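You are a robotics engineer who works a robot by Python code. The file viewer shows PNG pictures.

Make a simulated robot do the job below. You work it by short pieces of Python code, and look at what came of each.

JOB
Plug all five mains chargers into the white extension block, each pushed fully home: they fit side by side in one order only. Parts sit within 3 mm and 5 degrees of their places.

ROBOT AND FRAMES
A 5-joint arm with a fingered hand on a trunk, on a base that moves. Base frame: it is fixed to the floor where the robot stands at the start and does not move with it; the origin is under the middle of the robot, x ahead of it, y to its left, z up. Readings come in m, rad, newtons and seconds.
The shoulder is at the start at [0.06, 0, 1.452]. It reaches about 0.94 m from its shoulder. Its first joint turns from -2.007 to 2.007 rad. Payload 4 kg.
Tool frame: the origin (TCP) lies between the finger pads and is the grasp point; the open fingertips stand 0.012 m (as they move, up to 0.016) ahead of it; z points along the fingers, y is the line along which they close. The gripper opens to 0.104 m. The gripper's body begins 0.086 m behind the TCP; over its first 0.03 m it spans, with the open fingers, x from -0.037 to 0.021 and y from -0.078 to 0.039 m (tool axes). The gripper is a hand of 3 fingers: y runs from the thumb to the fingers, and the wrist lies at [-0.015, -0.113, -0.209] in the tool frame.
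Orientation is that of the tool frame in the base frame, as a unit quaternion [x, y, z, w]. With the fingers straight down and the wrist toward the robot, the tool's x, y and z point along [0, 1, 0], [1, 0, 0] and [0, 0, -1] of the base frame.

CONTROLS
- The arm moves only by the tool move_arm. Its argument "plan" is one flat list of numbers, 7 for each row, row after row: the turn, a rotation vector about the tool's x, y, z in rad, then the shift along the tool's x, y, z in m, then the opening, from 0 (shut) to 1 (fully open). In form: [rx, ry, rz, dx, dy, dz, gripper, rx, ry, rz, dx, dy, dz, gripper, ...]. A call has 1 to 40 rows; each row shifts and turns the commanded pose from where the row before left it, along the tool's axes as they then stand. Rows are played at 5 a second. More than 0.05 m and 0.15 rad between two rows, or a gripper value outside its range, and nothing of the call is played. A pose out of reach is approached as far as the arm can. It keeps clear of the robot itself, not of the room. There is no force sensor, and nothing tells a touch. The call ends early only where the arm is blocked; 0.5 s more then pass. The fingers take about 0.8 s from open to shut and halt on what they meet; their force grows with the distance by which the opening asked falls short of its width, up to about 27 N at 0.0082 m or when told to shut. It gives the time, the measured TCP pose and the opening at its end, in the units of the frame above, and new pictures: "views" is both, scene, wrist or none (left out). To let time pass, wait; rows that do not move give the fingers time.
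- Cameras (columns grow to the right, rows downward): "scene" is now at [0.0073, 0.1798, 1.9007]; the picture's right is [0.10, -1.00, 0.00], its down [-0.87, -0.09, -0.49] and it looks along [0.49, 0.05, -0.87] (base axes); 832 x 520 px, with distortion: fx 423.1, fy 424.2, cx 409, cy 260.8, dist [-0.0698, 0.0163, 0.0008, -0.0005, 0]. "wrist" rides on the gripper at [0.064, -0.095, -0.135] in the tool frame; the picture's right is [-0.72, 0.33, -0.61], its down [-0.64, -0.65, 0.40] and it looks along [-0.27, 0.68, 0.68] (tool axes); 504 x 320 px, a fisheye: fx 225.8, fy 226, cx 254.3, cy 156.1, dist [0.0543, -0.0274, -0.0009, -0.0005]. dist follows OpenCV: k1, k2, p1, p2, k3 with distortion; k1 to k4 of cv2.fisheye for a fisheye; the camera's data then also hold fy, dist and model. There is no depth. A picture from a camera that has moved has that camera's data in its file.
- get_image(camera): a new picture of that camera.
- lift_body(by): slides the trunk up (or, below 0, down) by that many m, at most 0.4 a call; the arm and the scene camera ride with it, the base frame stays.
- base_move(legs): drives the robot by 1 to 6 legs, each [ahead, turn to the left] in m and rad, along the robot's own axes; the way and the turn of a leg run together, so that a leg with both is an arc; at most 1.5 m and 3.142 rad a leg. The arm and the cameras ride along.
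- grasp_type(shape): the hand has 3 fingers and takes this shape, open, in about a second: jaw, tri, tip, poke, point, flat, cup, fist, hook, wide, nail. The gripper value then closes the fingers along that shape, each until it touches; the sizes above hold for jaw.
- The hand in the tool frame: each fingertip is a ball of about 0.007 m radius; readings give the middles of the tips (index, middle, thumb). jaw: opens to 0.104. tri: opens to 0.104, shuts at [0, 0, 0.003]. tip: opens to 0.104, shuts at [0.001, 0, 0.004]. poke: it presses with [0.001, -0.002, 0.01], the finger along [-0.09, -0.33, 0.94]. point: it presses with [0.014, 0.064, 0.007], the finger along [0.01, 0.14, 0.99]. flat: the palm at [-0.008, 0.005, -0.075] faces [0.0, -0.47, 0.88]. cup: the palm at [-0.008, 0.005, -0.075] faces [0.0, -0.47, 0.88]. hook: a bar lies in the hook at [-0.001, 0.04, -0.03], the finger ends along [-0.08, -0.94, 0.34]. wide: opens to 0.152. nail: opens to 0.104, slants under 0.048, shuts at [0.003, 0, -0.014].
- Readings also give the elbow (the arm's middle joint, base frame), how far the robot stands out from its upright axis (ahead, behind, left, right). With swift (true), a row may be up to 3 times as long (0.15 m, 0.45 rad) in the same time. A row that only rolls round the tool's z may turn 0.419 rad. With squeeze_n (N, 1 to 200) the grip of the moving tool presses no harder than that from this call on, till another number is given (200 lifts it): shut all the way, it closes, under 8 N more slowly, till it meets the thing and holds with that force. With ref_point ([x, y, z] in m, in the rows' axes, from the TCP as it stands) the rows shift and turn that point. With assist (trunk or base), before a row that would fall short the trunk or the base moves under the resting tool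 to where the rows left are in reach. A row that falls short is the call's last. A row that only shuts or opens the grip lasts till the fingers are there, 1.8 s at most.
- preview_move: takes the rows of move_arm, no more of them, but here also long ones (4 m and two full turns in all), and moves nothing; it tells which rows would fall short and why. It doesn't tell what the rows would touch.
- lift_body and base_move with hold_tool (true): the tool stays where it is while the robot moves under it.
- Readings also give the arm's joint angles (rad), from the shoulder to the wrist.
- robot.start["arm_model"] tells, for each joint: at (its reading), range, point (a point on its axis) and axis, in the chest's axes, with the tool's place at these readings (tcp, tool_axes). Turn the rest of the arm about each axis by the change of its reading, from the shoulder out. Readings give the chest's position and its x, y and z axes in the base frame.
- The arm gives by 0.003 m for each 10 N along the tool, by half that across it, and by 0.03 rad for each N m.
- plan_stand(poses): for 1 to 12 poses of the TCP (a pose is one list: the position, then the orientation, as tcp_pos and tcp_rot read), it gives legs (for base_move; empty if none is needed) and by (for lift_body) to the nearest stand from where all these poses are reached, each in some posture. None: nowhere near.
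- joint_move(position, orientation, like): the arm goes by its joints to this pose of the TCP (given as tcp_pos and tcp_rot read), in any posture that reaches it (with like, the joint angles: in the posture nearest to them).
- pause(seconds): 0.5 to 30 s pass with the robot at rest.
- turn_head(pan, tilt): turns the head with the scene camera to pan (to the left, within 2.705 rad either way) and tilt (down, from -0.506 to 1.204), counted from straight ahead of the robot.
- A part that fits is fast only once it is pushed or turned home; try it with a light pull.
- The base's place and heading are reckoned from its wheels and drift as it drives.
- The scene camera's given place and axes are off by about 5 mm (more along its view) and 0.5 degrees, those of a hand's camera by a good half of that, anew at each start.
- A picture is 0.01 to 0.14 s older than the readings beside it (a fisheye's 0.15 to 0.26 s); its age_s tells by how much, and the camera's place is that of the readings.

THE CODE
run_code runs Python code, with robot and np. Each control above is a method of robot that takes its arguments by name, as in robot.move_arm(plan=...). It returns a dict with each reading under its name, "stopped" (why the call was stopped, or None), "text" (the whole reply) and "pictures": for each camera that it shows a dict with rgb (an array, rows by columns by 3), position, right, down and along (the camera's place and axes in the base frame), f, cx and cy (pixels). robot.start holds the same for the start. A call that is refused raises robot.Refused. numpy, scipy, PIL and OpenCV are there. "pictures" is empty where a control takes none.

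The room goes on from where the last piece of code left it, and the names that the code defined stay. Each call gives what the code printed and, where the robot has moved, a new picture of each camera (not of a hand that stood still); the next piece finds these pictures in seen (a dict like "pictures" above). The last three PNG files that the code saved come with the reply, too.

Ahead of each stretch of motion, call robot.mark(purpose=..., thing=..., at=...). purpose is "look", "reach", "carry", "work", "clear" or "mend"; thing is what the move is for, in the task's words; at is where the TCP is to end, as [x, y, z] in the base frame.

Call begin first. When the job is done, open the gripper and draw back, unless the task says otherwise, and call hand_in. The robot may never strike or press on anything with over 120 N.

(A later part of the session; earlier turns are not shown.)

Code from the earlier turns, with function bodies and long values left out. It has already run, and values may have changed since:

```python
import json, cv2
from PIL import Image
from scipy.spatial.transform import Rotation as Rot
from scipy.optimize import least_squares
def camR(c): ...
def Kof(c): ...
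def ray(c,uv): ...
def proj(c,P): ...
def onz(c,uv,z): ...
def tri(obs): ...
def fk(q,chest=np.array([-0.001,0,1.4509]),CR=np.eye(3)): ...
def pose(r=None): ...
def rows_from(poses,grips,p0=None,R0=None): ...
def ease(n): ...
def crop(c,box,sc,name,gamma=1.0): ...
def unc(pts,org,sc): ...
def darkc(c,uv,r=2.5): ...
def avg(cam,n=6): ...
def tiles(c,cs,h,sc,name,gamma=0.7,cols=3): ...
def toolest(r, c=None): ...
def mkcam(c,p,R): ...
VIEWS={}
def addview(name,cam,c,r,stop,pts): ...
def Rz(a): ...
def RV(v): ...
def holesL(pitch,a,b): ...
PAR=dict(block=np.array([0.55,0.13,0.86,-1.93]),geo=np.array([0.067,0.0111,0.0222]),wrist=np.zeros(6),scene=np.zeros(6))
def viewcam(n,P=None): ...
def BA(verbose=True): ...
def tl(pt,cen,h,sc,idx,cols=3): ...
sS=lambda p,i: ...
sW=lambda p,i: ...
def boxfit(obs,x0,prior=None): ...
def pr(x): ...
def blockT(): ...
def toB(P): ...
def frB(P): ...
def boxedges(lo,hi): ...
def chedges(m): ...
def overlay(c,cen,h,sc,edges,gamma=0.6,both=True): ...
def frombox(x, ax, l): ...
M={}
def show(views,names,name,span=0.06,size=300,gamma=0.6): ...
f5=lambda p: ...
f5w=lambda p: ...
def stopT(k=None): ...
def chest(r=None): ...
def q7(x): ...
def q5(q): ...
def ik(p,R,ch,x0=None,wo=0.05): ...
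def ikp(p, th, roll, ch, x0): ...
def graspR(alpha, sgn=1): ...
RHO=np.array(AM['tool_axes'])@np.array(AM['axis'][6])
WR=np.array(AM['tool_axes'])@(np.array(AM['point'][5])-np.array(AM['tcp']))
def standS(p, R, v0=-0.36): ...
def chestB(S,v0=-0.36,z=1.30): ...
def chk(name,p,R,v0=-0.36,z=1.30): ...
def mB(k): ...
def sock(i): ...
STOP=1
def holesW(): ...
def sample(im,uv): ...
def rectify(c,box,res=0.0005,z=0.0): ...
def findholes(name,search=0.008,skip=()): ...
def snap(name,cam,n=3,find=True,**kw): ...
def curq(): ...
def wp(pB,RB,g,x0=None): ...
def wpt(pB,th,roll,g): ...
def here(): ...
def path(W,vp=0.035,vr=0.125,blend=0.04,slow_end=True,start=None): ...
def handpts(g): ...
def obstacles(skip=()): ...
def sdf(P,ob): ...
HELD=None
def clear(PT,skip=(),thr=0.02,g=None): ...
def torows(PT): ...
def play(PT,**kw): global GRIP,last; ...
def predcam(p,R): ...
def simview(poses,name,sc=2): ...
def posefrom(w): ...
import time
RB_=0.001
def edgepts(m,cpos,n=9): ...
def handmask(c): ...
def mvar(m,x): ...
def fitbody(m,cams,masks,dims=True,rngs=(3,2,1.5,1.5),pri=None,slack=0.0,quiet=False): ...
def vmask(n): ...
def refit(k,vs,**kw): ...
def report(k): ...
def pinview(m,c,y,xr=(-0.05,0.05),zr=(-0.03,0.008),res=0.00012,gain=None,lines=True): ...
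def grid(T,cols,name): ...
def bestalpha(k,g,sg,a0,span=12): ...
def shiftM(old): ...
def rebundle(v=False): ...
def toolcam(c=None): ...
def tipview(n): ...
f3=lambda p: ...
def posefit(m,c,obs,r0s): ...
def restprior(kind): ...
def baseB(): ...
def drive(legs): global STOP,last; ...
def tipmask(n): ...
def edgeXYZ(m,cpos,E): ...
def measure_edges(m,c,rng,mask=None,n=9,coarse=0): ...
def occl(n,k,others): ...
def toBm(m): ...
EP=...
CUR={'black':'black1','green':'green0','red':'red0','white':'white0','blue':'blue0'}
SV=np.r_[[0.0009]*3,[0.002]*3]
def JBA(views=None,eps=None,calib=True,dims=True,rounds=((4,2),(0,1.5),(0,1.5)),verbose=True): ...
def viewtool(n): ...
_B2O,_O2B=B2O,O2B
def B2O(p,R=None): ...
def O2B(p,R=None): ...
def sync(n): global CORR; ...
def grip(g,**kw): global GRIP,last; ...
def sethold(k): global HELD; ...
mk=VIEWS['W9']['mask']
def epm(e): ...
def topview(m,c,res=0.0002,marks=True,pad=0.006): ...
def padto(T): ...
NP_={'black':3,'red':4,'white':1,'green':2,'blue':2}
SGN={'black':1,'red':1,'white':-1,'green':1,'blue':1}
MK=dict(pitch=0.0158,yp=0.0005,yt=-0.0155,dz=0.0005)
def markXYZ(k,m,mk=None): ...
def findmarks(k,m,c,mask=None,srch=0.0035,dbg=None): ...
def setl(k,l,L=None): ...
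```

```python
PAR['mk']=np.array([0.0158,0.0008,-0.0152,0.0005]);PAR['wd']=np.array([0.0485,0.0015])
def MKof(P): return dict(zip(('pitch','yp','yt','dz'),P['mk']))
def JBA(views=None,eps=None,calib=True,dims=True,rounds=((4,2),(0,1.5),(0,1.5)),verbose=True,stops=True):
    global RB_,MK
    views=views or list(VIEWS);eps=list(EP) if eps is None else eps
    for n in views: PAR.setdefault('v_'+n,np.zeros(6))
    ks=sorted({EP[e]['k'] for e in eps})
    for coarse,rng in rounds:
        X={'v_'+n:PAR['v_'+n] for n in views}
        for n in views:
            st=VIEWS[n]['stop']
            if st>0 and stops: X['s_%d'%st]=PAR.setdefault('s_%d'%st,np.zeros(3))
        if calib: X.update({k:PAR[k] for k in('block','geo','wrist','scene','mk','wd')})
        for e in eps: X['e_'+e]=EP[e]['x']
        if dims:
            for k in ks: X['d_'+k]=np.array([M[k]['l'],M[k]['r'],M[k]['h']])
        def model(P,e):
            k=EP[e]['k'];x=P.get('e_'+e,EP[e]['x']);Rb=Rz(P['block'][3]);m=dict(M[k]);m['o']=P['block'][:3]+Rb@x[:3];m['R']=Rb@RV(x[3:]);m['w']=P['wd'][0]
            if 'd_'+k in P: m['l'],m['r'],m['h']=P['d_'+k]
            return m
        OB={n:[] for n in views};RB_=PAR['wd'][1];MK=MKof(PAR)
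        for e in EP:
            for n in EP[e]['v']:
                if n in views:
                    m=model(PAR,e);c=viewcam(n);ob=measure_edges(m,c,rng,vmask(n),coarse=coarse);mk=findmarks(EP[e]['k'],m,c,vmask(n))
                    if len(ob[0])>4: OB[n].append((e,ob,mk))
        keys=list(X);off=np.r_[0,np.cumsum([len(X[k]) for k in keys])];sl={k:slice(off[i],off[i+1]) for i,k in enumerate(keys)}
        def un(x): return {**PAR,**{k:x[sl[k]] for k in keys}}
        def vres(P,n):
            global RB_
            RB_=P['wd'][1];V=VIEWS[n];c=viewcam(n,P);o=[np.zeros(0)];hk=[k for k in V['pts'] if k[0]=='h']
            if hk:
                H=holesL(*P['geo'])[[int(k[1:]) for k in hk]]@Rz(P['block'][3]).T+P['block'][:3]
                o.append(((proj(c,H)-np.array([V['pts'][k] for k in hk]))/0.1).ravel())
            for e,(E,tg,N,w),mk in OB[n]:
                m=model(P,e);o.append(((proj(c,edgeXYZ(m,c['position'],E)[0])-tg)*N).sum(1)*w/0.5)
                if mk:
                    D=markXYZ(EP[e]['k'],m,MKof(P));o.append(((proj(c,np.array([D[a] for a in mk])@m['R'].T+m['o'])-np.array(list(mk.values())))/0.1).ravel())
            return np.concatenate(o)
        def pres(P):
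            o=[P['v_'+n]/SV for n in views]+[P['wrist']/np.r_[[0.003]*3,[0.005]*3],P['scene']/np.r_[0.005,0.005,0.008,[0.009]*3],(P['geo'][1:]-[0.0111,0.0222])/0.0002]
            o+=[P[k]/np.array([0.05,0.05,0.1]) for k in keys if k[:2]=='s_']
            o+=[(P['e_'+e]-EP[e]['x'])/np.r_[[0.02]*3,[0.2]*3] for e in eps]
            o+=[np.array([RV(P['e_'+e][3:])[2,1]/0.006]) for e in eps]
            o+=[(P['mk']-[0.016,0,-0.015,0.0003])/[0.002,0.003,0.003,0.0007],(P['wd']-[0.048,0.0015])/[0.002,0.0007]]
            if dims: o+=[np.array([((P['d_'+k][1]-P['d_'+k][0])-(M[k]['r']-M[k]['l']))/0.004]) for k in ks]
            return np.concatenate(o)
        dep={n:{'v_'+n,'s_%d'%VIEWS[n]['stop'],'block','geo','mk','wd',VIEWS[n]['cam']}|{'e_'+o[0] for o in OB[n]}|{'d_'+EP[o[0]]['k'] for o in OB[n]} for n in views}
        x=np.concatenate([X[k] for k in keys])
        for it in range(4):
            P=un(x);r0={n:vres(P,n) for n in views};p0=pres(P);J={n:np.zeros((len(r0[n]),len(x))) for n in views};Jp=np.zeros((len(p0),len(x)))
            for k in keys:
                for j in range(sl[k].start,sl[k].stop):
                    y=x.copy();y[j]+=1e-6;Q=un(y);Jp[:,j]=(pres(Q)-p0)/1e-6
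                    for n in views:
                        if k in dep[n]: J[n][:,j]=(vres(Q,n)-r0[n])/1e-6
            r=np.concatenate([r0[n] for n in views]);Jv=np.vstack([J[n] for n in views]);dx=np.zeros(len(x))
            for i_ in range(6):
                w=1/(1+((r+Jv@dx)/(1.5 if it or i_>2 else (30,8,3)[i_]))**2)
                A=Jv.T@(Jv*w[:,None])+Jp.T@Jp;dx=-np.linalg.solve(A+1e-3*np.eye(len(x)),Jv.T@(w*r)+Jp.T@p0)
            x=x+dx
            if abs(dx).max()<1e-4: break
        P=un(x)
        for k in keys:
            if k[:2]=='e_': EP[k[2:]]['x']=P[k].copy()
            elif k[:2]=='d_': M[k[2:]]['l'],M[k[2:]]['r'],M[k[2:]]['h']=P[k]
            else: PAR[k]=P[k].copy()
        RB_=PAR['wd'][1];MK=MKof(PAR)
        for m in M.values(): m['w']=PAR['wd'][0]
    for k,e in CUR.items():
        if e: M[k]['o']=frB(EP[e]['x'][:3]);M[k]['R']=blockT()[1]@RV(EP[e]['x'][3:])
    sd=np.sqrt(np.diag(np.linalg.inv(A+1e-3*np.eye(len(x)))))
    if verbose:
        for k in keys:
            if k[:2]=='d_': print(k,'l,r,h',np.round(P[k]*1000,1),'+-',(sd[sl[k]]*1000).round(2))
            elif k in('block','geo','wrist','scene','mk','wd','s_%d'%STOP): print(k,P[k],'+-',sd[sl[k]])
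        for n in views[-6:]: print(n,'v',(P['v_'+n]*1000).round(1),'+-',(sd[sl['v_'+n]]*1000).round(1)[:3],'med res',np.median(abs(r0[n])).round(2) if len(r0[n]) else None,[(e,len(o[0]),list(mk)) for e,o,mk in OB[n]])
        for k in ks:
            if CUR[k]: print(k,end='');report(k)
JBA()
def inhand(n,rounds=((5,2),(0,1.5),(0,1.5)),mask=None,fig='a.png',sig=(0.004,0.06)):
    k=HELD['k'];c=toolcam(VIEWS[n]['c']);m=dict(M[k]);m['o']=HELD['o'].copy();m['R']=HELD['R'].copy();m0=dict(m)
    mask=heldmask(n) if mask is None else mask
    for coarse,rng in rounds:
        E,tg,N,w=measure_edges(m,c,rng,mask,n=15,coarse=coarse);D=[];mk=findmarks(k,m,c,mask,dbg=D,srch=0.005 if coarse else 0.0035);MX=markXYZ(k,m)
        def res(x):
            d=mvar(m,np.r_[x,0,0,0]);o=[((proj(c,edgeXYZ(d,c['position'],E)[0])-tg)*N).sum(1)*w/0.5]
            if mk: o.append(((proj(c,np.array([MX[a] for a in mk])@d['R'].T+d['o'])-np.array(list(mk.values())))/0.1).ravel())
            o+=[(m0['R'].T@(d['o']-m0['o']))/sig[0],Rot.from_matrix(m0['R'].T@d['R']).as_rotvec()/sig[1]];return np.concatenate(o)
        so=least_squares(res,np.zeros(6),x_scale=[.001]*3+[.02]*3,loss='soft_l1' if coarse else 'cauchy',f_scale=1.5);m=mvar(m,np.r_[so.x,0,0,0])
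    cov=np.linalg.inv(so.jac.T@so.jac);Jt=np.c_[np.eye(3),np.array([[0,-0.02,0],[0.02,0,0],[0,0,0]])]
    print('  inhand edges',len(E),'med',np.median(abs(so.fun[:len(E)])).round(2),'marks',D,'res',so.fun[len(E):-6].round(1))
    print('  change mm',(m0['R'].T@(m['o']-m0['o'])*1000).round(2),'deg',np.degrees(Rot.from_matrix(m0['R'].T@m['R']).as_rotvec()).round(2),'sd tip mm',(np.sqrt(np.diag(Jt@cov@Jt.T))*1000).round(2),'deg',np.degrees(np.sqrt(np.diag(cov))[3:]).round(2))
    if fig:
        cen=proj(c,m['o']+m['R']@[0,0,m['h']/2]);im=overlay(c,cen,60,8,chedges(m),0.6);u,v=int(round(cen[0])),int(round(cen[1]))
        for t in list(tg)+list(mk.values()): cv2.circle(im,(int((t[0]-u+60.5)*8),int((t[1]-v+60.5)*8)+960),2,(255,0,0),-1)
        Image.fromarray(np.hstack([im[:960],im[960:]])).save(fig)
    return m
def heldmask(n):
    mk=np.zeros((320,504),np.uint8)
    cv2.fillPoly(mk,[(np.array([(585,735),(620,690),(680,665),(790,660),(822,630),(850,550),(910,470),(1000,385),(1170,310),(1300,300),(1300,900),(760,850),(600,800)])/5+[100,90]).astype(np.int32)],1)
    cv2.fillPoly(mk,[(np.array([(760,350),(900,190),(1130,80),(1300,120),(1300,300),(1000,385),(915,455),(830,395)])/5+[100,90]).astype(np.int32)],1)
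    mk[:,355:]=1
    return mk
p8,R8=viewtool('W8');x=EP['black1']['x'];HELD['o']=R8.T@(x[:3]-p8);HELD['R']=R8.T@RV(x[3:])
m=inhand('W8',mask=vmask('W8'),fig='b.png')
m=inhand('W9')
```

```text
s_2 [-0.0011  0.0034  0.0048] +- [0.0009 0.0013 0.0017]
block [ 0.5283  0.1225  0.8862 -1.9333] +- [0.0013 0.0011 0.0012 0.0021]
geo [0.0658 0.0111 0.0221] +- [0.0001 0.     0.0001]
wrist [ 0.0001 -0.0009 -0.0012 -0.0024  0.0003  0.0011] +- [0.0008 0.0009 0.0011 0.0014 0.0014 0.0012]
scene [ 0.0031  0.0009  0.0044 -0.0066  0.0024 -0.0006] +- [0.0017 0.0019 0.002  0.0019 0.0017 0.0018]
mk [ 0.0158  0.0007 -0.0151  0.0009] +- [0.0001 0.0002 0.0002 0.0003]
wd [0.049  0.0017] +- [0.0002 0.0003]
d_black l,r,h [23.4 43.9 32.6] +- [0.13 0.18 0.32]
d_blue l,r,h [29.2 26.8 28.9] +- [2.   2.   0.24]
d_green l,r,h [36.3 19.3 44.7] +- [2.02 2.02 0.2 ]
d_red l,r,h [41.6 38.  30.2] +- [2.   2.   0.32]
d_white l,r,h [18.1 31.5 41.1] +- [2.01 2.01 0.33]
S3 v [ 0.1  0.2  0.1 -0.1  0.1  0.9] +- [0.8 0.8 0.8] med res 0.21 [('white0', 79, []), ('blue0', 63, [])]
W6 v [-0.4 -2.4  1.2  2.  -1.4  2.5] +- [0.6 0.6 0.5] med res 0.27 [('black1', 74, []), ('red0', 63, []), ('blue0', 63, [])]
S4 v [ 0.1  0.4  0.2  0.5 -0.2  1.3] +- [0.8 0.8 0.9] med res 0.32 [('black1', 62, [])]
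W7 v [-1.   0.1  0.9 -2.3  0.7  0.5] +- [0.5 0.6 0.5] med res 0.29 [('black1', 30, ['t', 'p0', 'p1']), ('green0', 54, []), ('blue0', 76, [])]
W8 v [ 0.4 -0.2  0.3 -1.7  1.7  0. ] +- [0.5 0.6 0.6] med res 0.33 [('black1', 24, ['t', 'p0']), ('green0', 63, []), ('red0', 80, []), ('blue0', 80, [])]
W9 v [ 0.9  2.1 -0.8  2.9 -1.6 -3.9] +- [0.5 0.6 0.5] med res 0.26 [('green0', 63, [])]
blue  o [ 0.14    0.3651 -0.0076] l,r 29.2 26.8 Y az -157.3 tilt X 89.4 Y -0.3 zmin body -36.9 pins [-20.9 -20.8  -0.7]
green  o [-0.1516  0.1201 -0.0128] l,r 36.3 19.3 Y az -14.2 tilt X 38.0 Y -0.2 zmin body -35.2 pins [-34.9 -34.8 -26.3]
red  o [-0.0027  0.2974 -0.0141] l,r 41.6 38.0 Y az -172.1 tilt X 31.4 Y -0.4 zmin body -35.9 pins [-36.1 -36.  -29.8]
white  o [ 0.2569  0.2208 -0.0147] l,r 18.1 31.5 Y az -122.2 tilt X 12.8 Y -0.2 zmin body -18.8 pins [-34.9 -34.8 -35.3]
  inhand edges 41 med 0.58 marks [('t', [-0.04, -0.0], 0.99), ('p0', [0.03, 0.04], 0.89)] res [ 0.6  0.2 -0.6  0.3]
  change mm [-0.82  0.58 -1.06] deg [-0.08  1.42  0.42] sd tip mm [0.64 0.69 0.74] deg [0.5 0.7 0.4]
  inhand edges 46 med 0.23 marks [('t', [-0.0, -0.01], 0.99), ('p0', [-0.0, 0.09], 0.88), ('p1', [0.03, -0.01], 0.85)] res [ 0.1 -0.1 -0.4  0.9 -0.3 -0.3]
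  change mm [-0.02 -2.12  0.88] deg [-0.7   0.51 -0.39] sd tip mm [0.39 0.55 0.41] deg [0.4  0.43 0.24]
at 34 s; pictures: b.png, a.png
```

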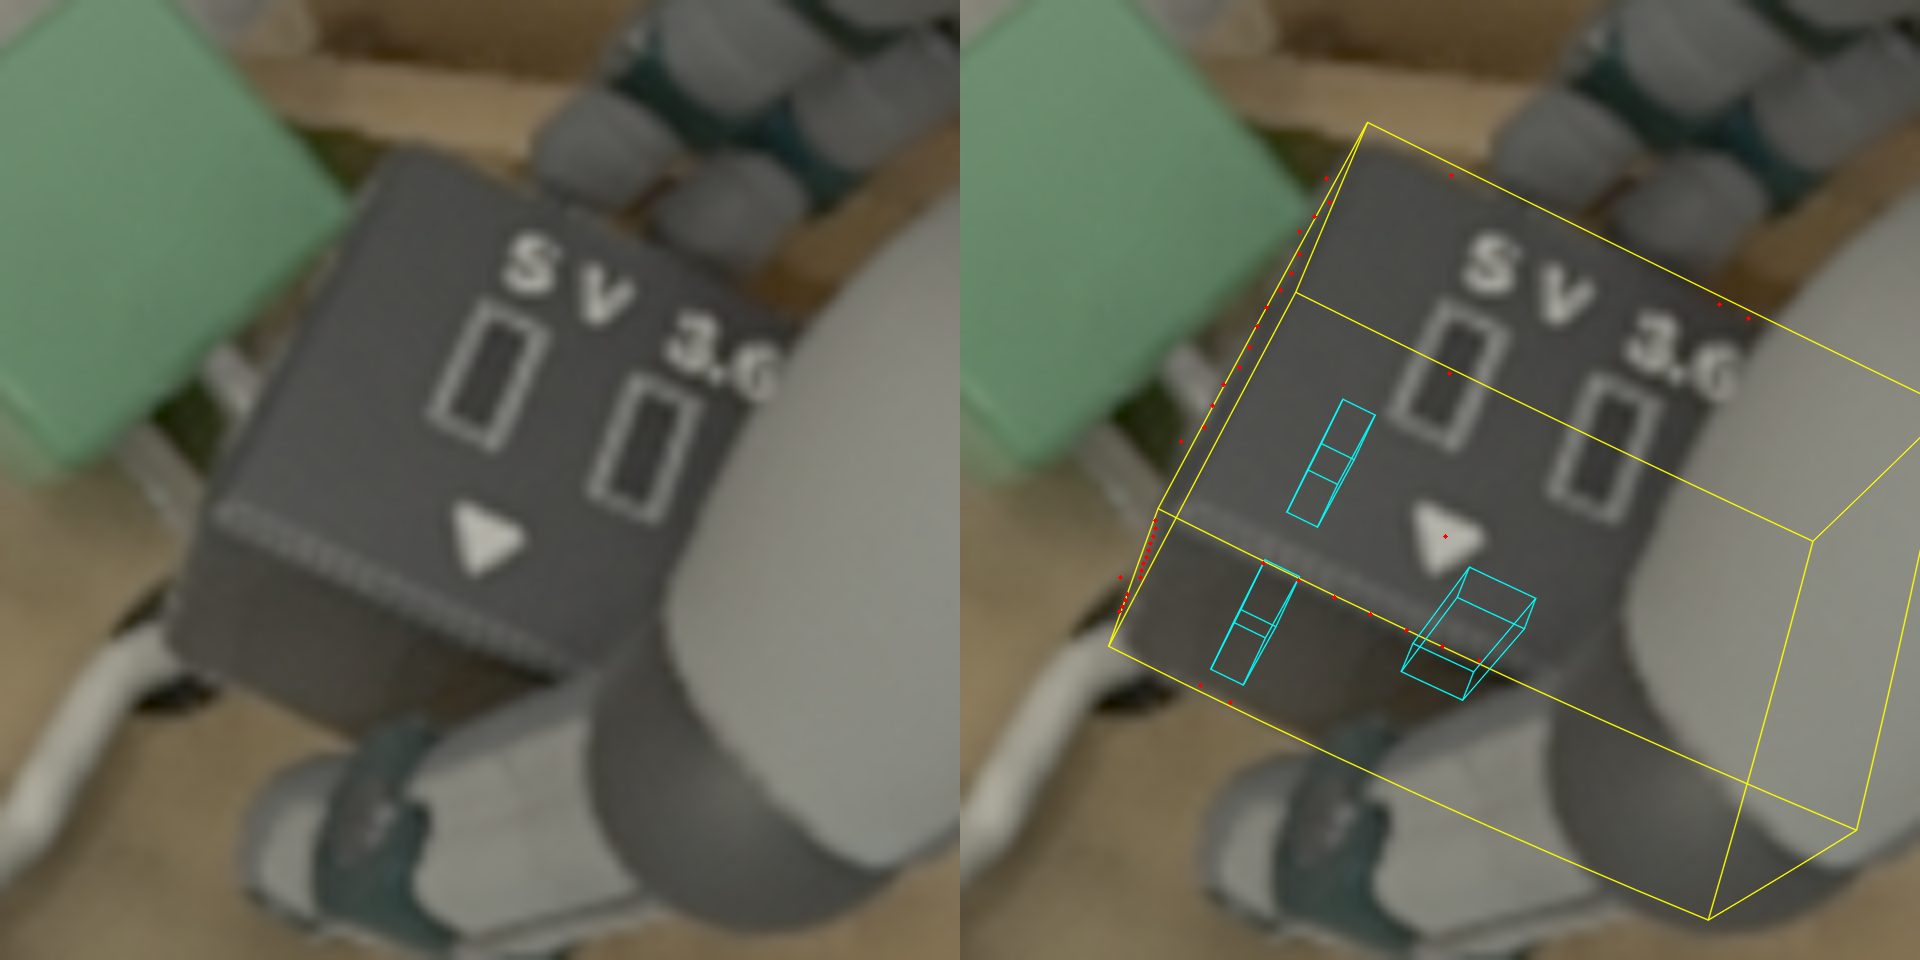

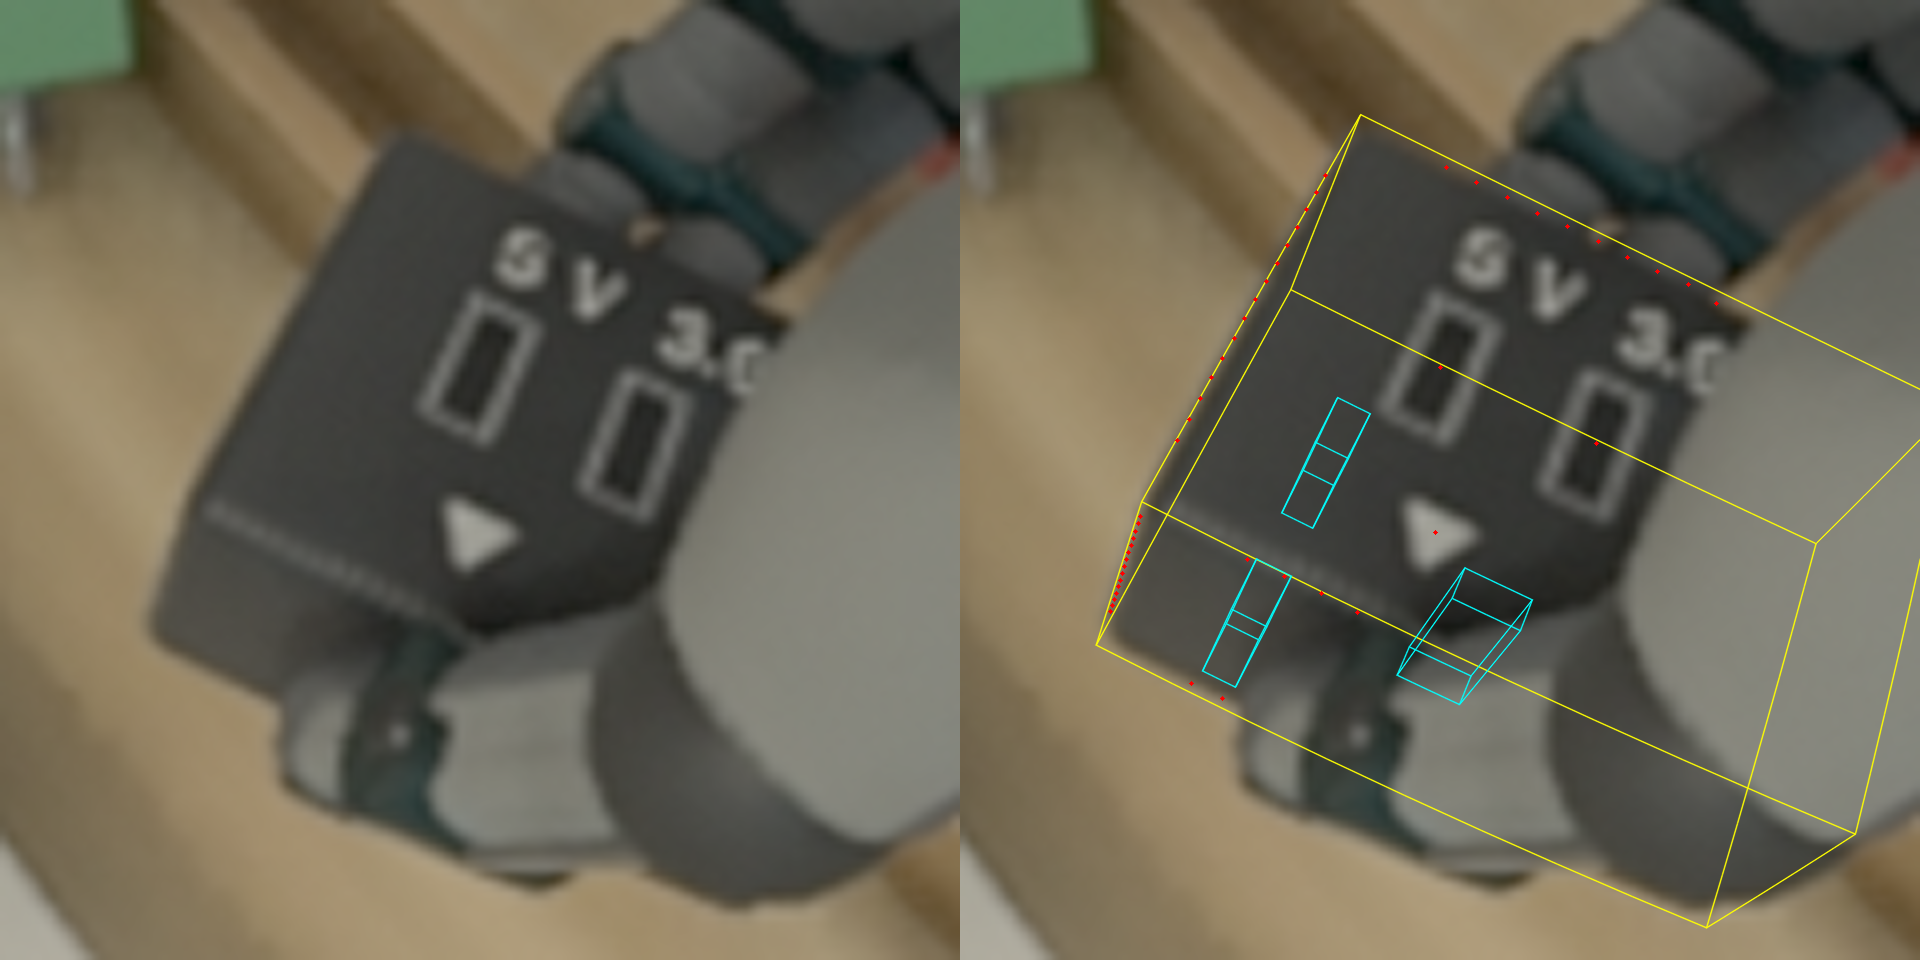

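```python
HELD['o'],HELD['R']=m['o'].copy(),m['R'].copy()
def wallfit(m0,vs):
    return fitbody(m0,[viewcam(n) for n in vs],[vmask(n) for n in vs],rngs=(2.5,1.5,1.5),pri=lambda d:list(Rot.from_matrix(blockT()[1].T@d['R']).as_rotvec()/0.0005))
T=[]
for n in('W3','W4','W5','W7','W8','W9'):
    c=viewcam(n);im,U,V=rectify(c,(-0.175,-0.115,-0.04,0.04),0.0001);im=(np.clip(im/255,0,1)**0.6*255).astype(np.uint8)
    for x in np.arange(-0.175,-0.115,0.005): cv2.line(im,(int((x+0.175)/0.0001),380),(int((x+0.175)/0.0001),420),(255,0,0),1)
    T.append(im);g=rectify(c,(-0.165,-0.149,-0.005,0.005),0.0001)[0].mean((0,2));d=np.gradient(cv2.GaussianBlur(g[None],(0,0),2)[0]);print(n,toB(c['position']),'junction u',-0.165+d.argmax()*0.0001)
grid(T,3,'a.png')
E=[(frB(a),frB(b),1) for a,b in boxedges((-0.1635,-0.031,-0.035),(-0.1555,0.031,0.030))]
grid([cv2.resize(overlay(viewcam(n),proj(viewcam(n),frB([-0.158,0,0.005])),50,7,E,0.6,both=False),(620,620)) for n in('W3','W4','W5','W7','W8','W9')],3,'b.png')
```

```text
W3 [ 0.0657 -0.1586  0.1434] junction u -0.1539
W4 [-0.0195 -0.0238  0.1972] junction u -0.15410000000000001
W5 [-0.018  -0.0237  0.2531] junction u -0.1542
W7 [0.0415 0.0245 0.169 ] junction u -0.15380000000000002
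W8 [0.0108 0.0253 0.1348] junction u -0.1537
W9 [ 0.0697 -0.0247  0.2562] junction u -0.154
at 34 s; pictures: a.png, b.png
```

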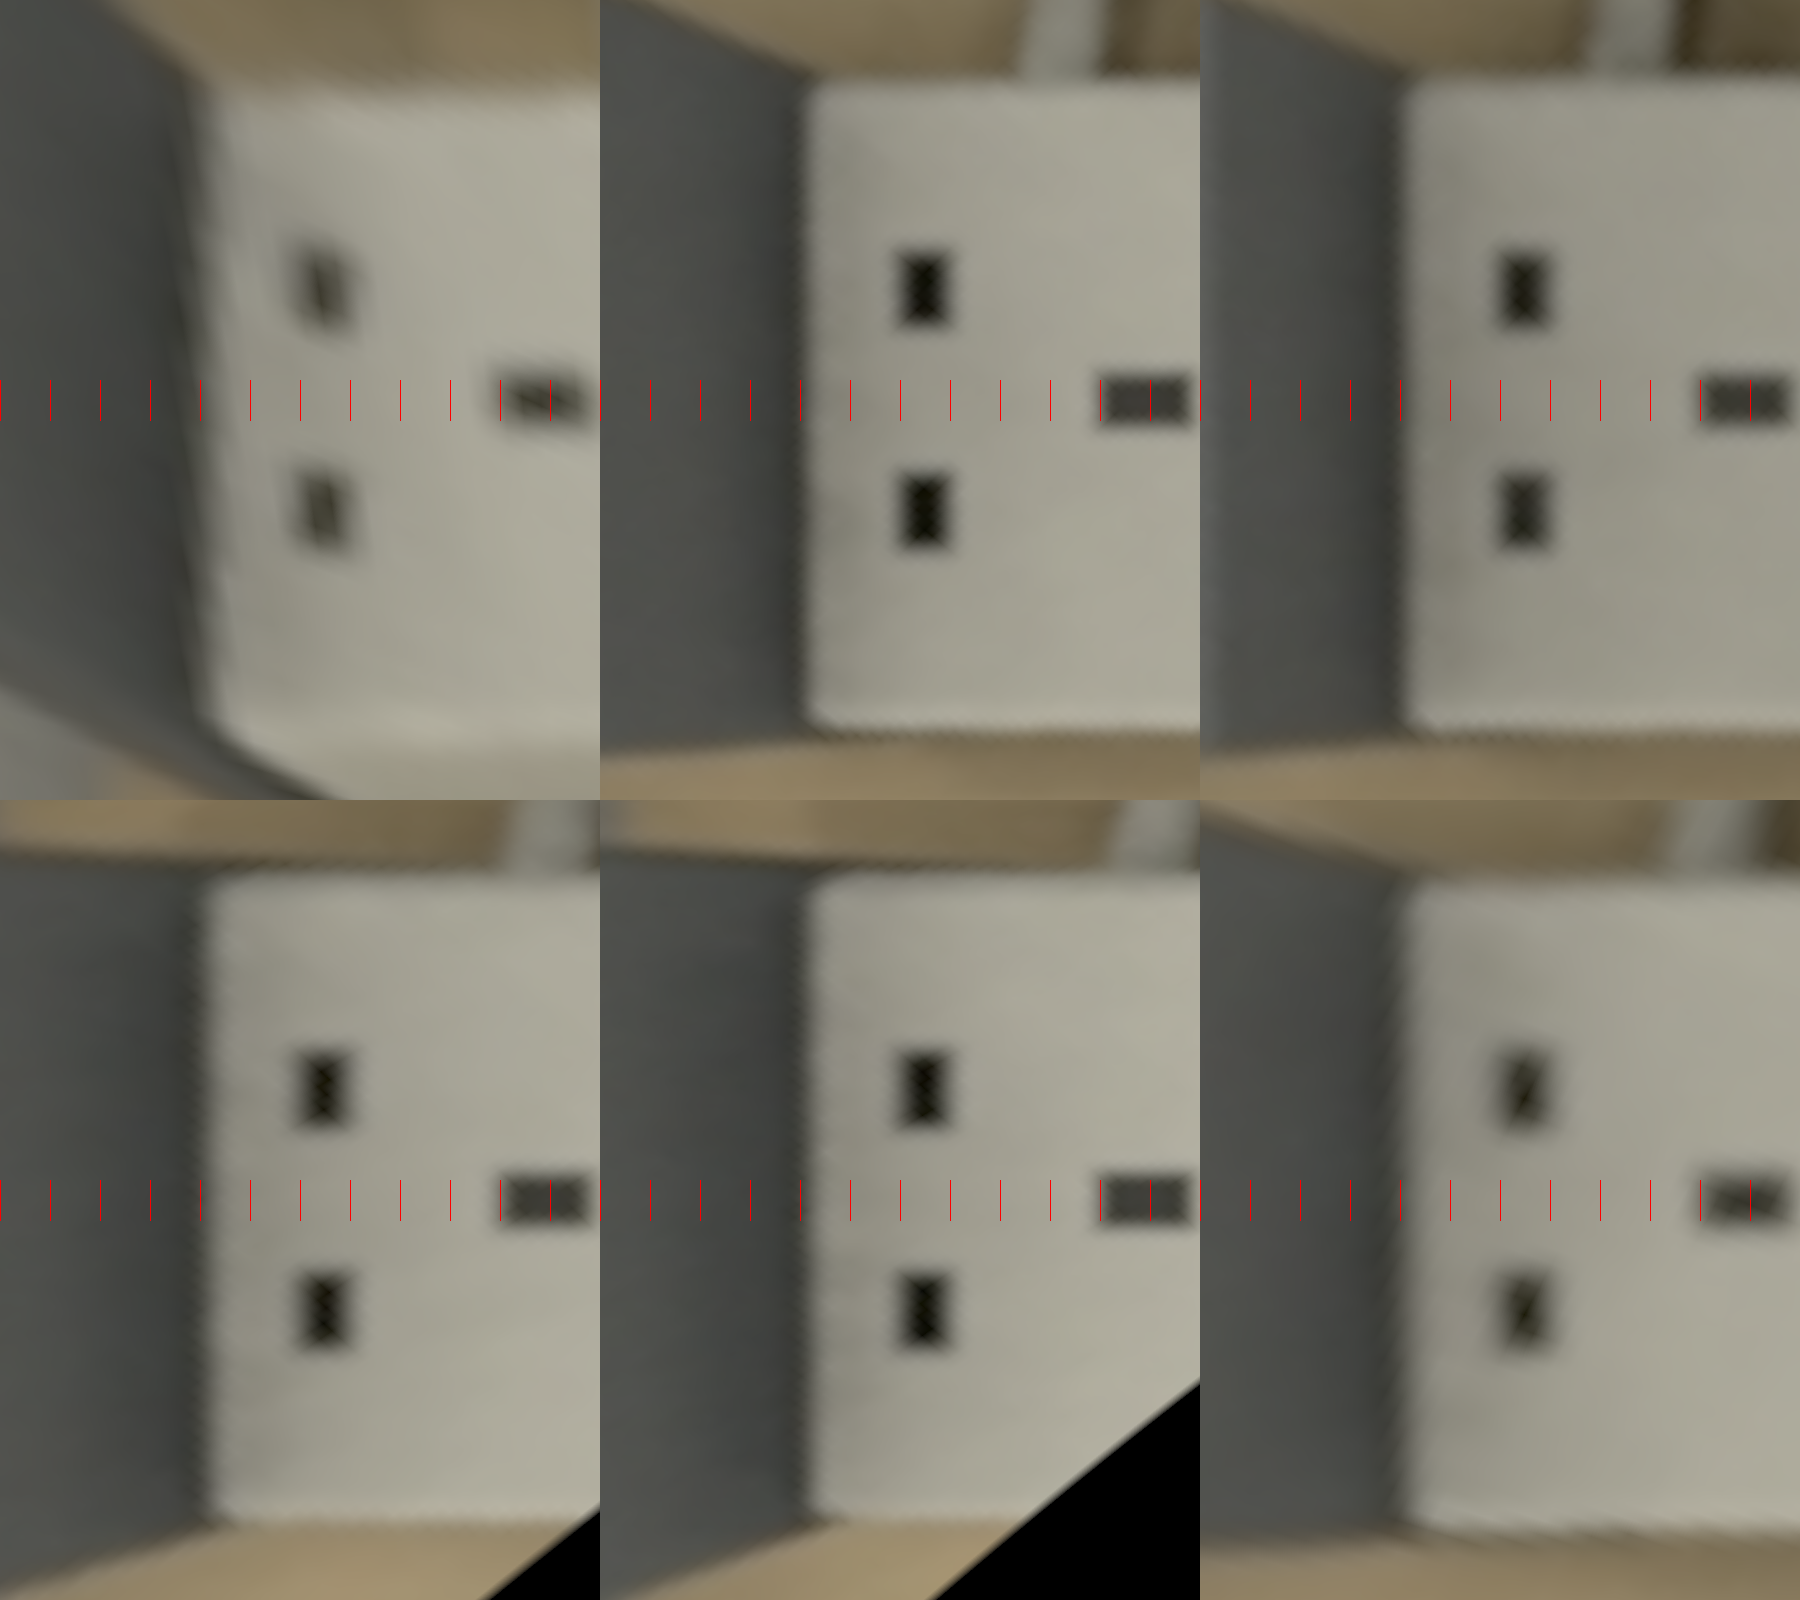

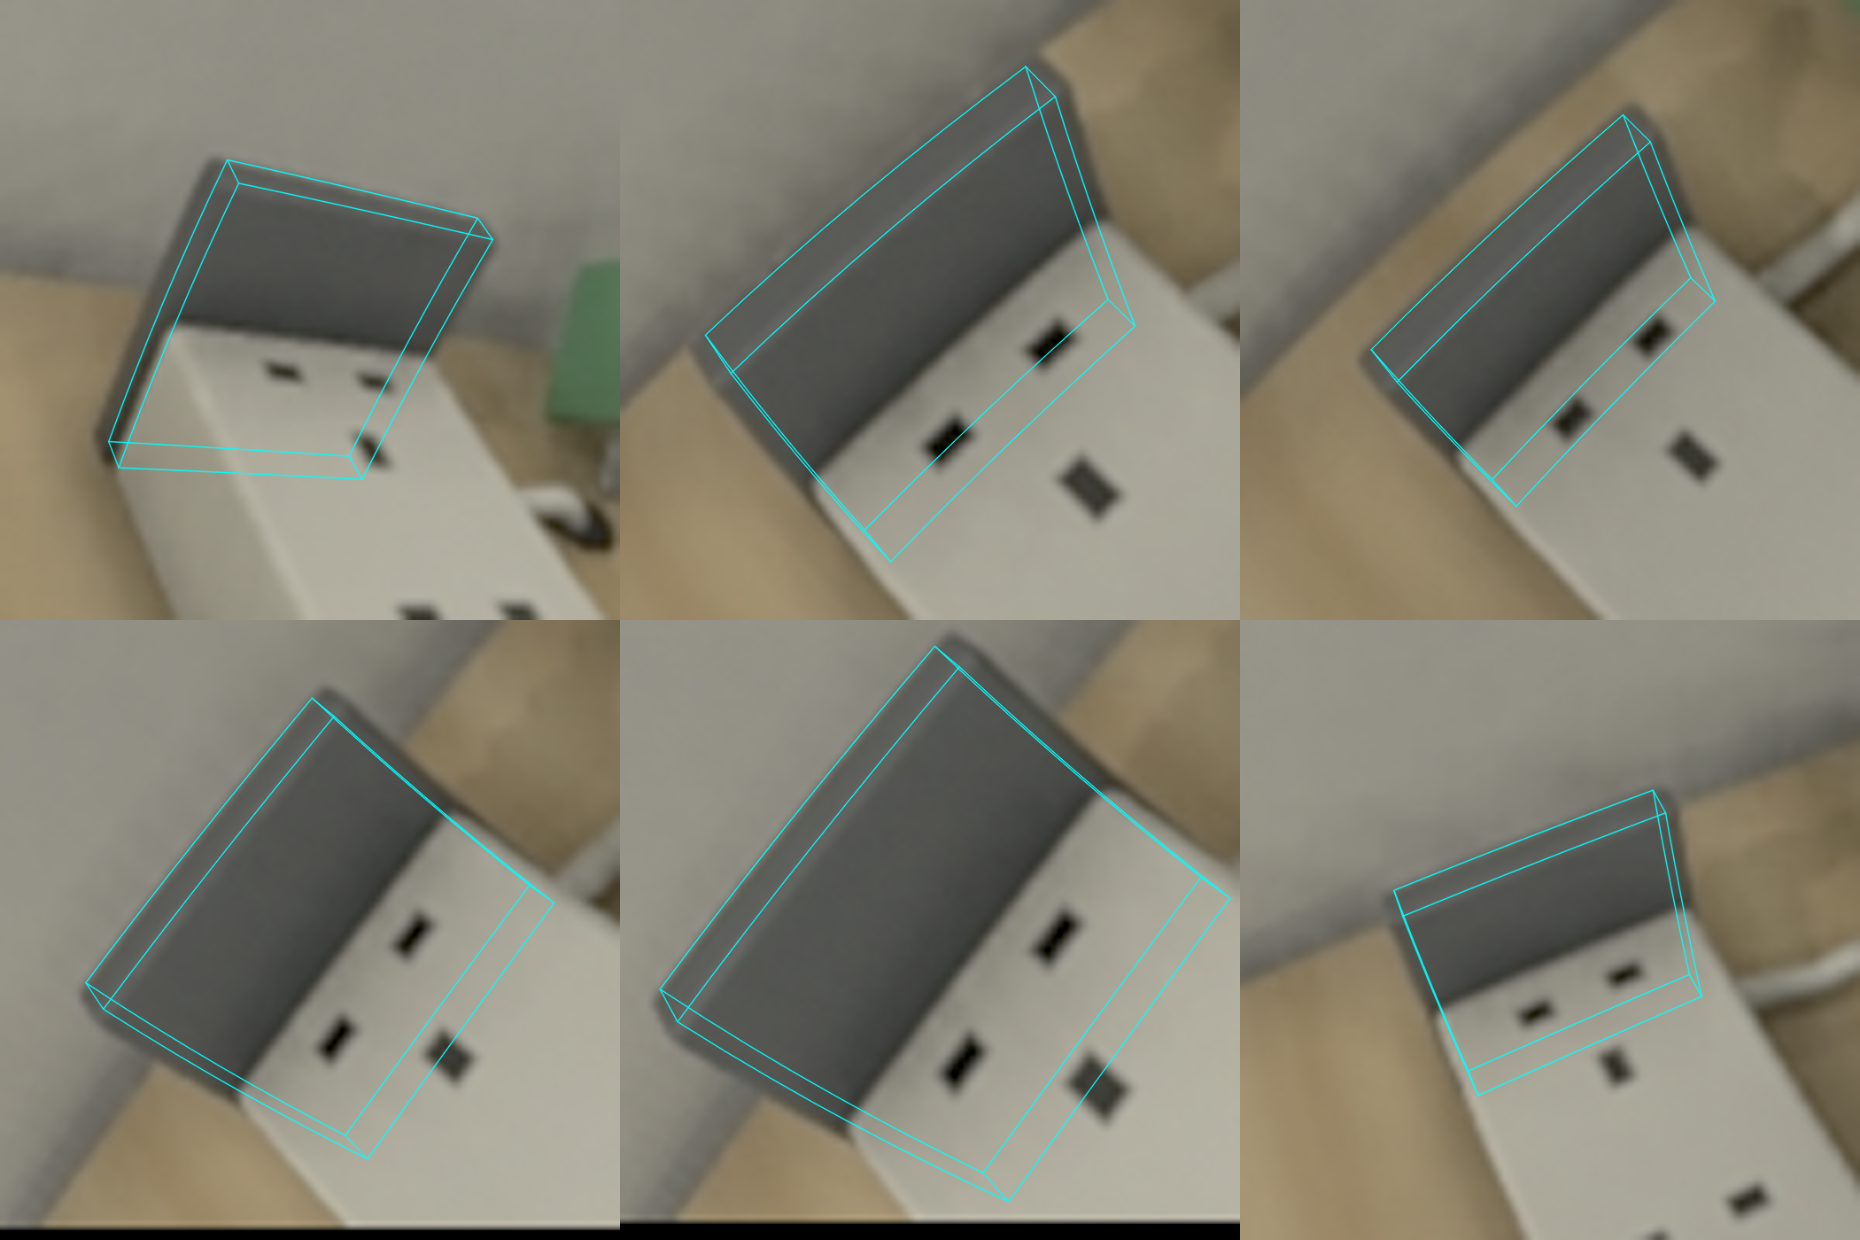

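```python
def toolfor(oB,RBm=np.eye(3)):
    R=RBm@HELD['R'].T;return np.array(oB,float)-R@HELD['o'],R
def standd(p,R,turn=0.0):
    # distance to drive (after turning by 'turn') so that the tool pose is exactly reachable
    c_,Q=chest();pb,Rb=_O2B(c_,Q);Rb=Rb@Rz(turn);f=Rb[:,0];rho=R@RHO;w=p+R@WR;n=np.array([-rho[1],rho[0],0])
    d=n@(w-pb-0.06*f)/(n@f);nb=pb+d*f;x,e,eo=ik(p,R,(nb,Rb))
    print('  drive %.3f -> base'%d,nb[:2],'q',x.round(2),'err %.1f mm %.2f deg'%(e*1000,np.degrees(np.linalg.norm(eo))));return d,(nb,Rb)
def future(p,R,fb,g):
    # waypoint (present frame) of the arm posture that gives p,R once the base stands at fb
    x,e,eo=ik(np.array(p,float),R,fb);pf,Rf,_=fk(q7(x),*chest());print('  future q',x.round(2),'now at',O2B(pf));return np.r_[pf,x[1]+x[2]+x[3],x[4],g]
def sweep(w,fb,skip=(),thr=0.04):
    x,_=ikp(w[:3],w[3],w[4],chest(),curq());pb,Rb=_O2B(*chest());out=[]
    for t in np.linspace(0,1,30):
        out.append(dict(B=fk(q7(x),pb+t*(fb[0]-pb),Rb@RV(t*Rot.from_matrix(Rb.T@fb[1]).as_rotvec()))[:2],g=w[5]))
    clear(out,skip,thr)
CORR=(np.zeros(3),np.eye(3))
p,R=toolfor(sock(1));d,fb=standd(p,R)
w=future(p+[0.025,0.01,0.085],R,fb,0.0);sweep(w,fb)
PT=path([w],vp=0.042);clear(PT,thr=0.04)
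pv=robot.preview_move(plan=torows(PT));print(pv['text'])
```

```text
drive 0.555 -> base [ 0.1517 -0.3895] q [ 1.3   0.82  2.31 -0.74  0.57] err 0.0 mm 0.00 deg
  future q [ 1.35  0.53  2.4  -0.54  0.53] now at [0.4405 0.1054 0.1051]
  rows 30 max ik err 0.0 mm clear: {'endR': (37, 'pin', 15)}
  rows 12 max ik err 0.0 mm clear: {}
every row is in reach
fingertips at the last pose, as now bent (base frame): [[0.496, -0.336, 0.991], [0.492, -0.35, 0.985], [0.441, -0.317, 0.989]]
at 34 s; pictures: scene, wrist
```

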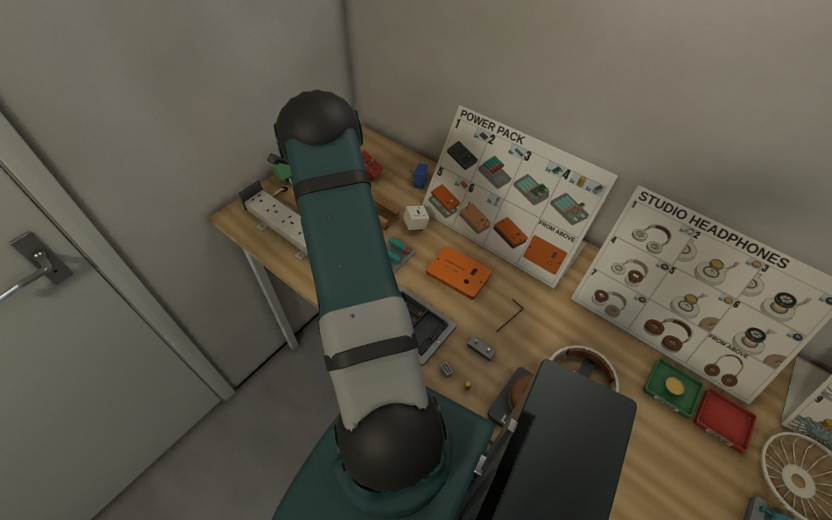

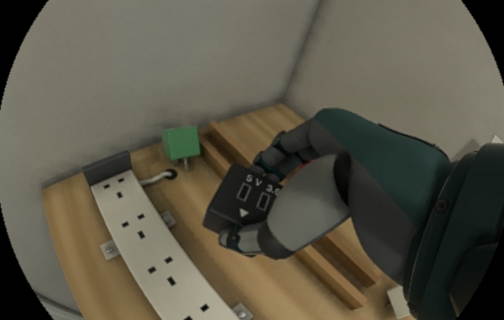

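```python
play(PT)
drive([[float(d),0.0]])
time.sleep(0.4);snap('W10','wrist',4,search=0.012)
def heldsil(n):
    mk=heldmask(n);c=toolcam();m=M[HELD['k']]
    P=np.array([HELD['o']+HELD['R']@np.array([a,b,z]) for a in(-m['l'],0,m['r']) for b in(-m['w']/2,m['w']/2) for z in(0,m['h'])]+[HELD['o']+HELD['R']@np.array(a) for a in[(0.015,0,-0.023),(-0.013,0.014,-0.018),(-0.013,-0.014,-0.018)]])
    cv2.fillConvexPoly(mk,cv2.convexHull(proj(c,P).astype(np.int32)),1);return cv2.dilate(mk,np.ones((7,7)))
VIEWS['W10']['mask']=heldsil('W10');EP['green0']['v'].append('W10')
JBA(views=['W10'],eps=[],calib=False,dims=False);sync('W10');baseB()
m=inhand('W10',fig='b.png');crop(VIEWS['W10']['c'],(0,0,504,320),3,'a.png',0.7)
```

```text
t 36.4 tcpB [0.4386 0.1038 0.1049] miss mm (tcp, fk) [-0.8  2.4 -0.1] [-0.7  0.7  0.2] rot deg [ 0.4 -0.1  0.1] w 0.0378 q [ 1.353  0.527  2.4   -0.525  0.527] chest z 1.2448
stopped None [0.104, 0.1217, 1.372]
base [ 0.1488 -0.3959] heading 99.8 shoulder [ 0.0897 -0.4061]
W10 off [-0.0025 -0.0045] holes ['h0', 'h2', 'h4', 'h5', 'h11', 'h12', 'h13', 'h14']
s_3 [0.0033 0.0002 0.0065] +- [0.0011 0.0014 0.0021]
W10 v [ 0.   0.   0.7 -3.8  4.   0. ] +- [0.9 0.9 0.3] med res 0.21 [('green0', 71, [])]
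  tool [-0.1115  0.0095  0.1043] corr mm [-0.8 -0.1  0. ] deg [-0.18 -0.32  0.  ]
base [ 0.1494 -0.3909] heading 99.9 shoulder [ 0.0903 -0.4013]
  inhand edges 41 med 0.18 marks [('t', [-0.01, 0.0], 0.98), ('p0', [-0.05, 0.01], 0.88), ('p1', [0.06, -0.0], 0.82)] res [ 0.1  0.1  0.5  0.4 -0.7 -0.4]
  change mm [-0.17  0.54 -0.32] deg [ 0.31  0.52 -0.23] sd tip mm [0.4  0.56 0.44] deg [0.46 0.44 0.25]
at 40 s; pictures: scene, wrist, b.png, a.png
```

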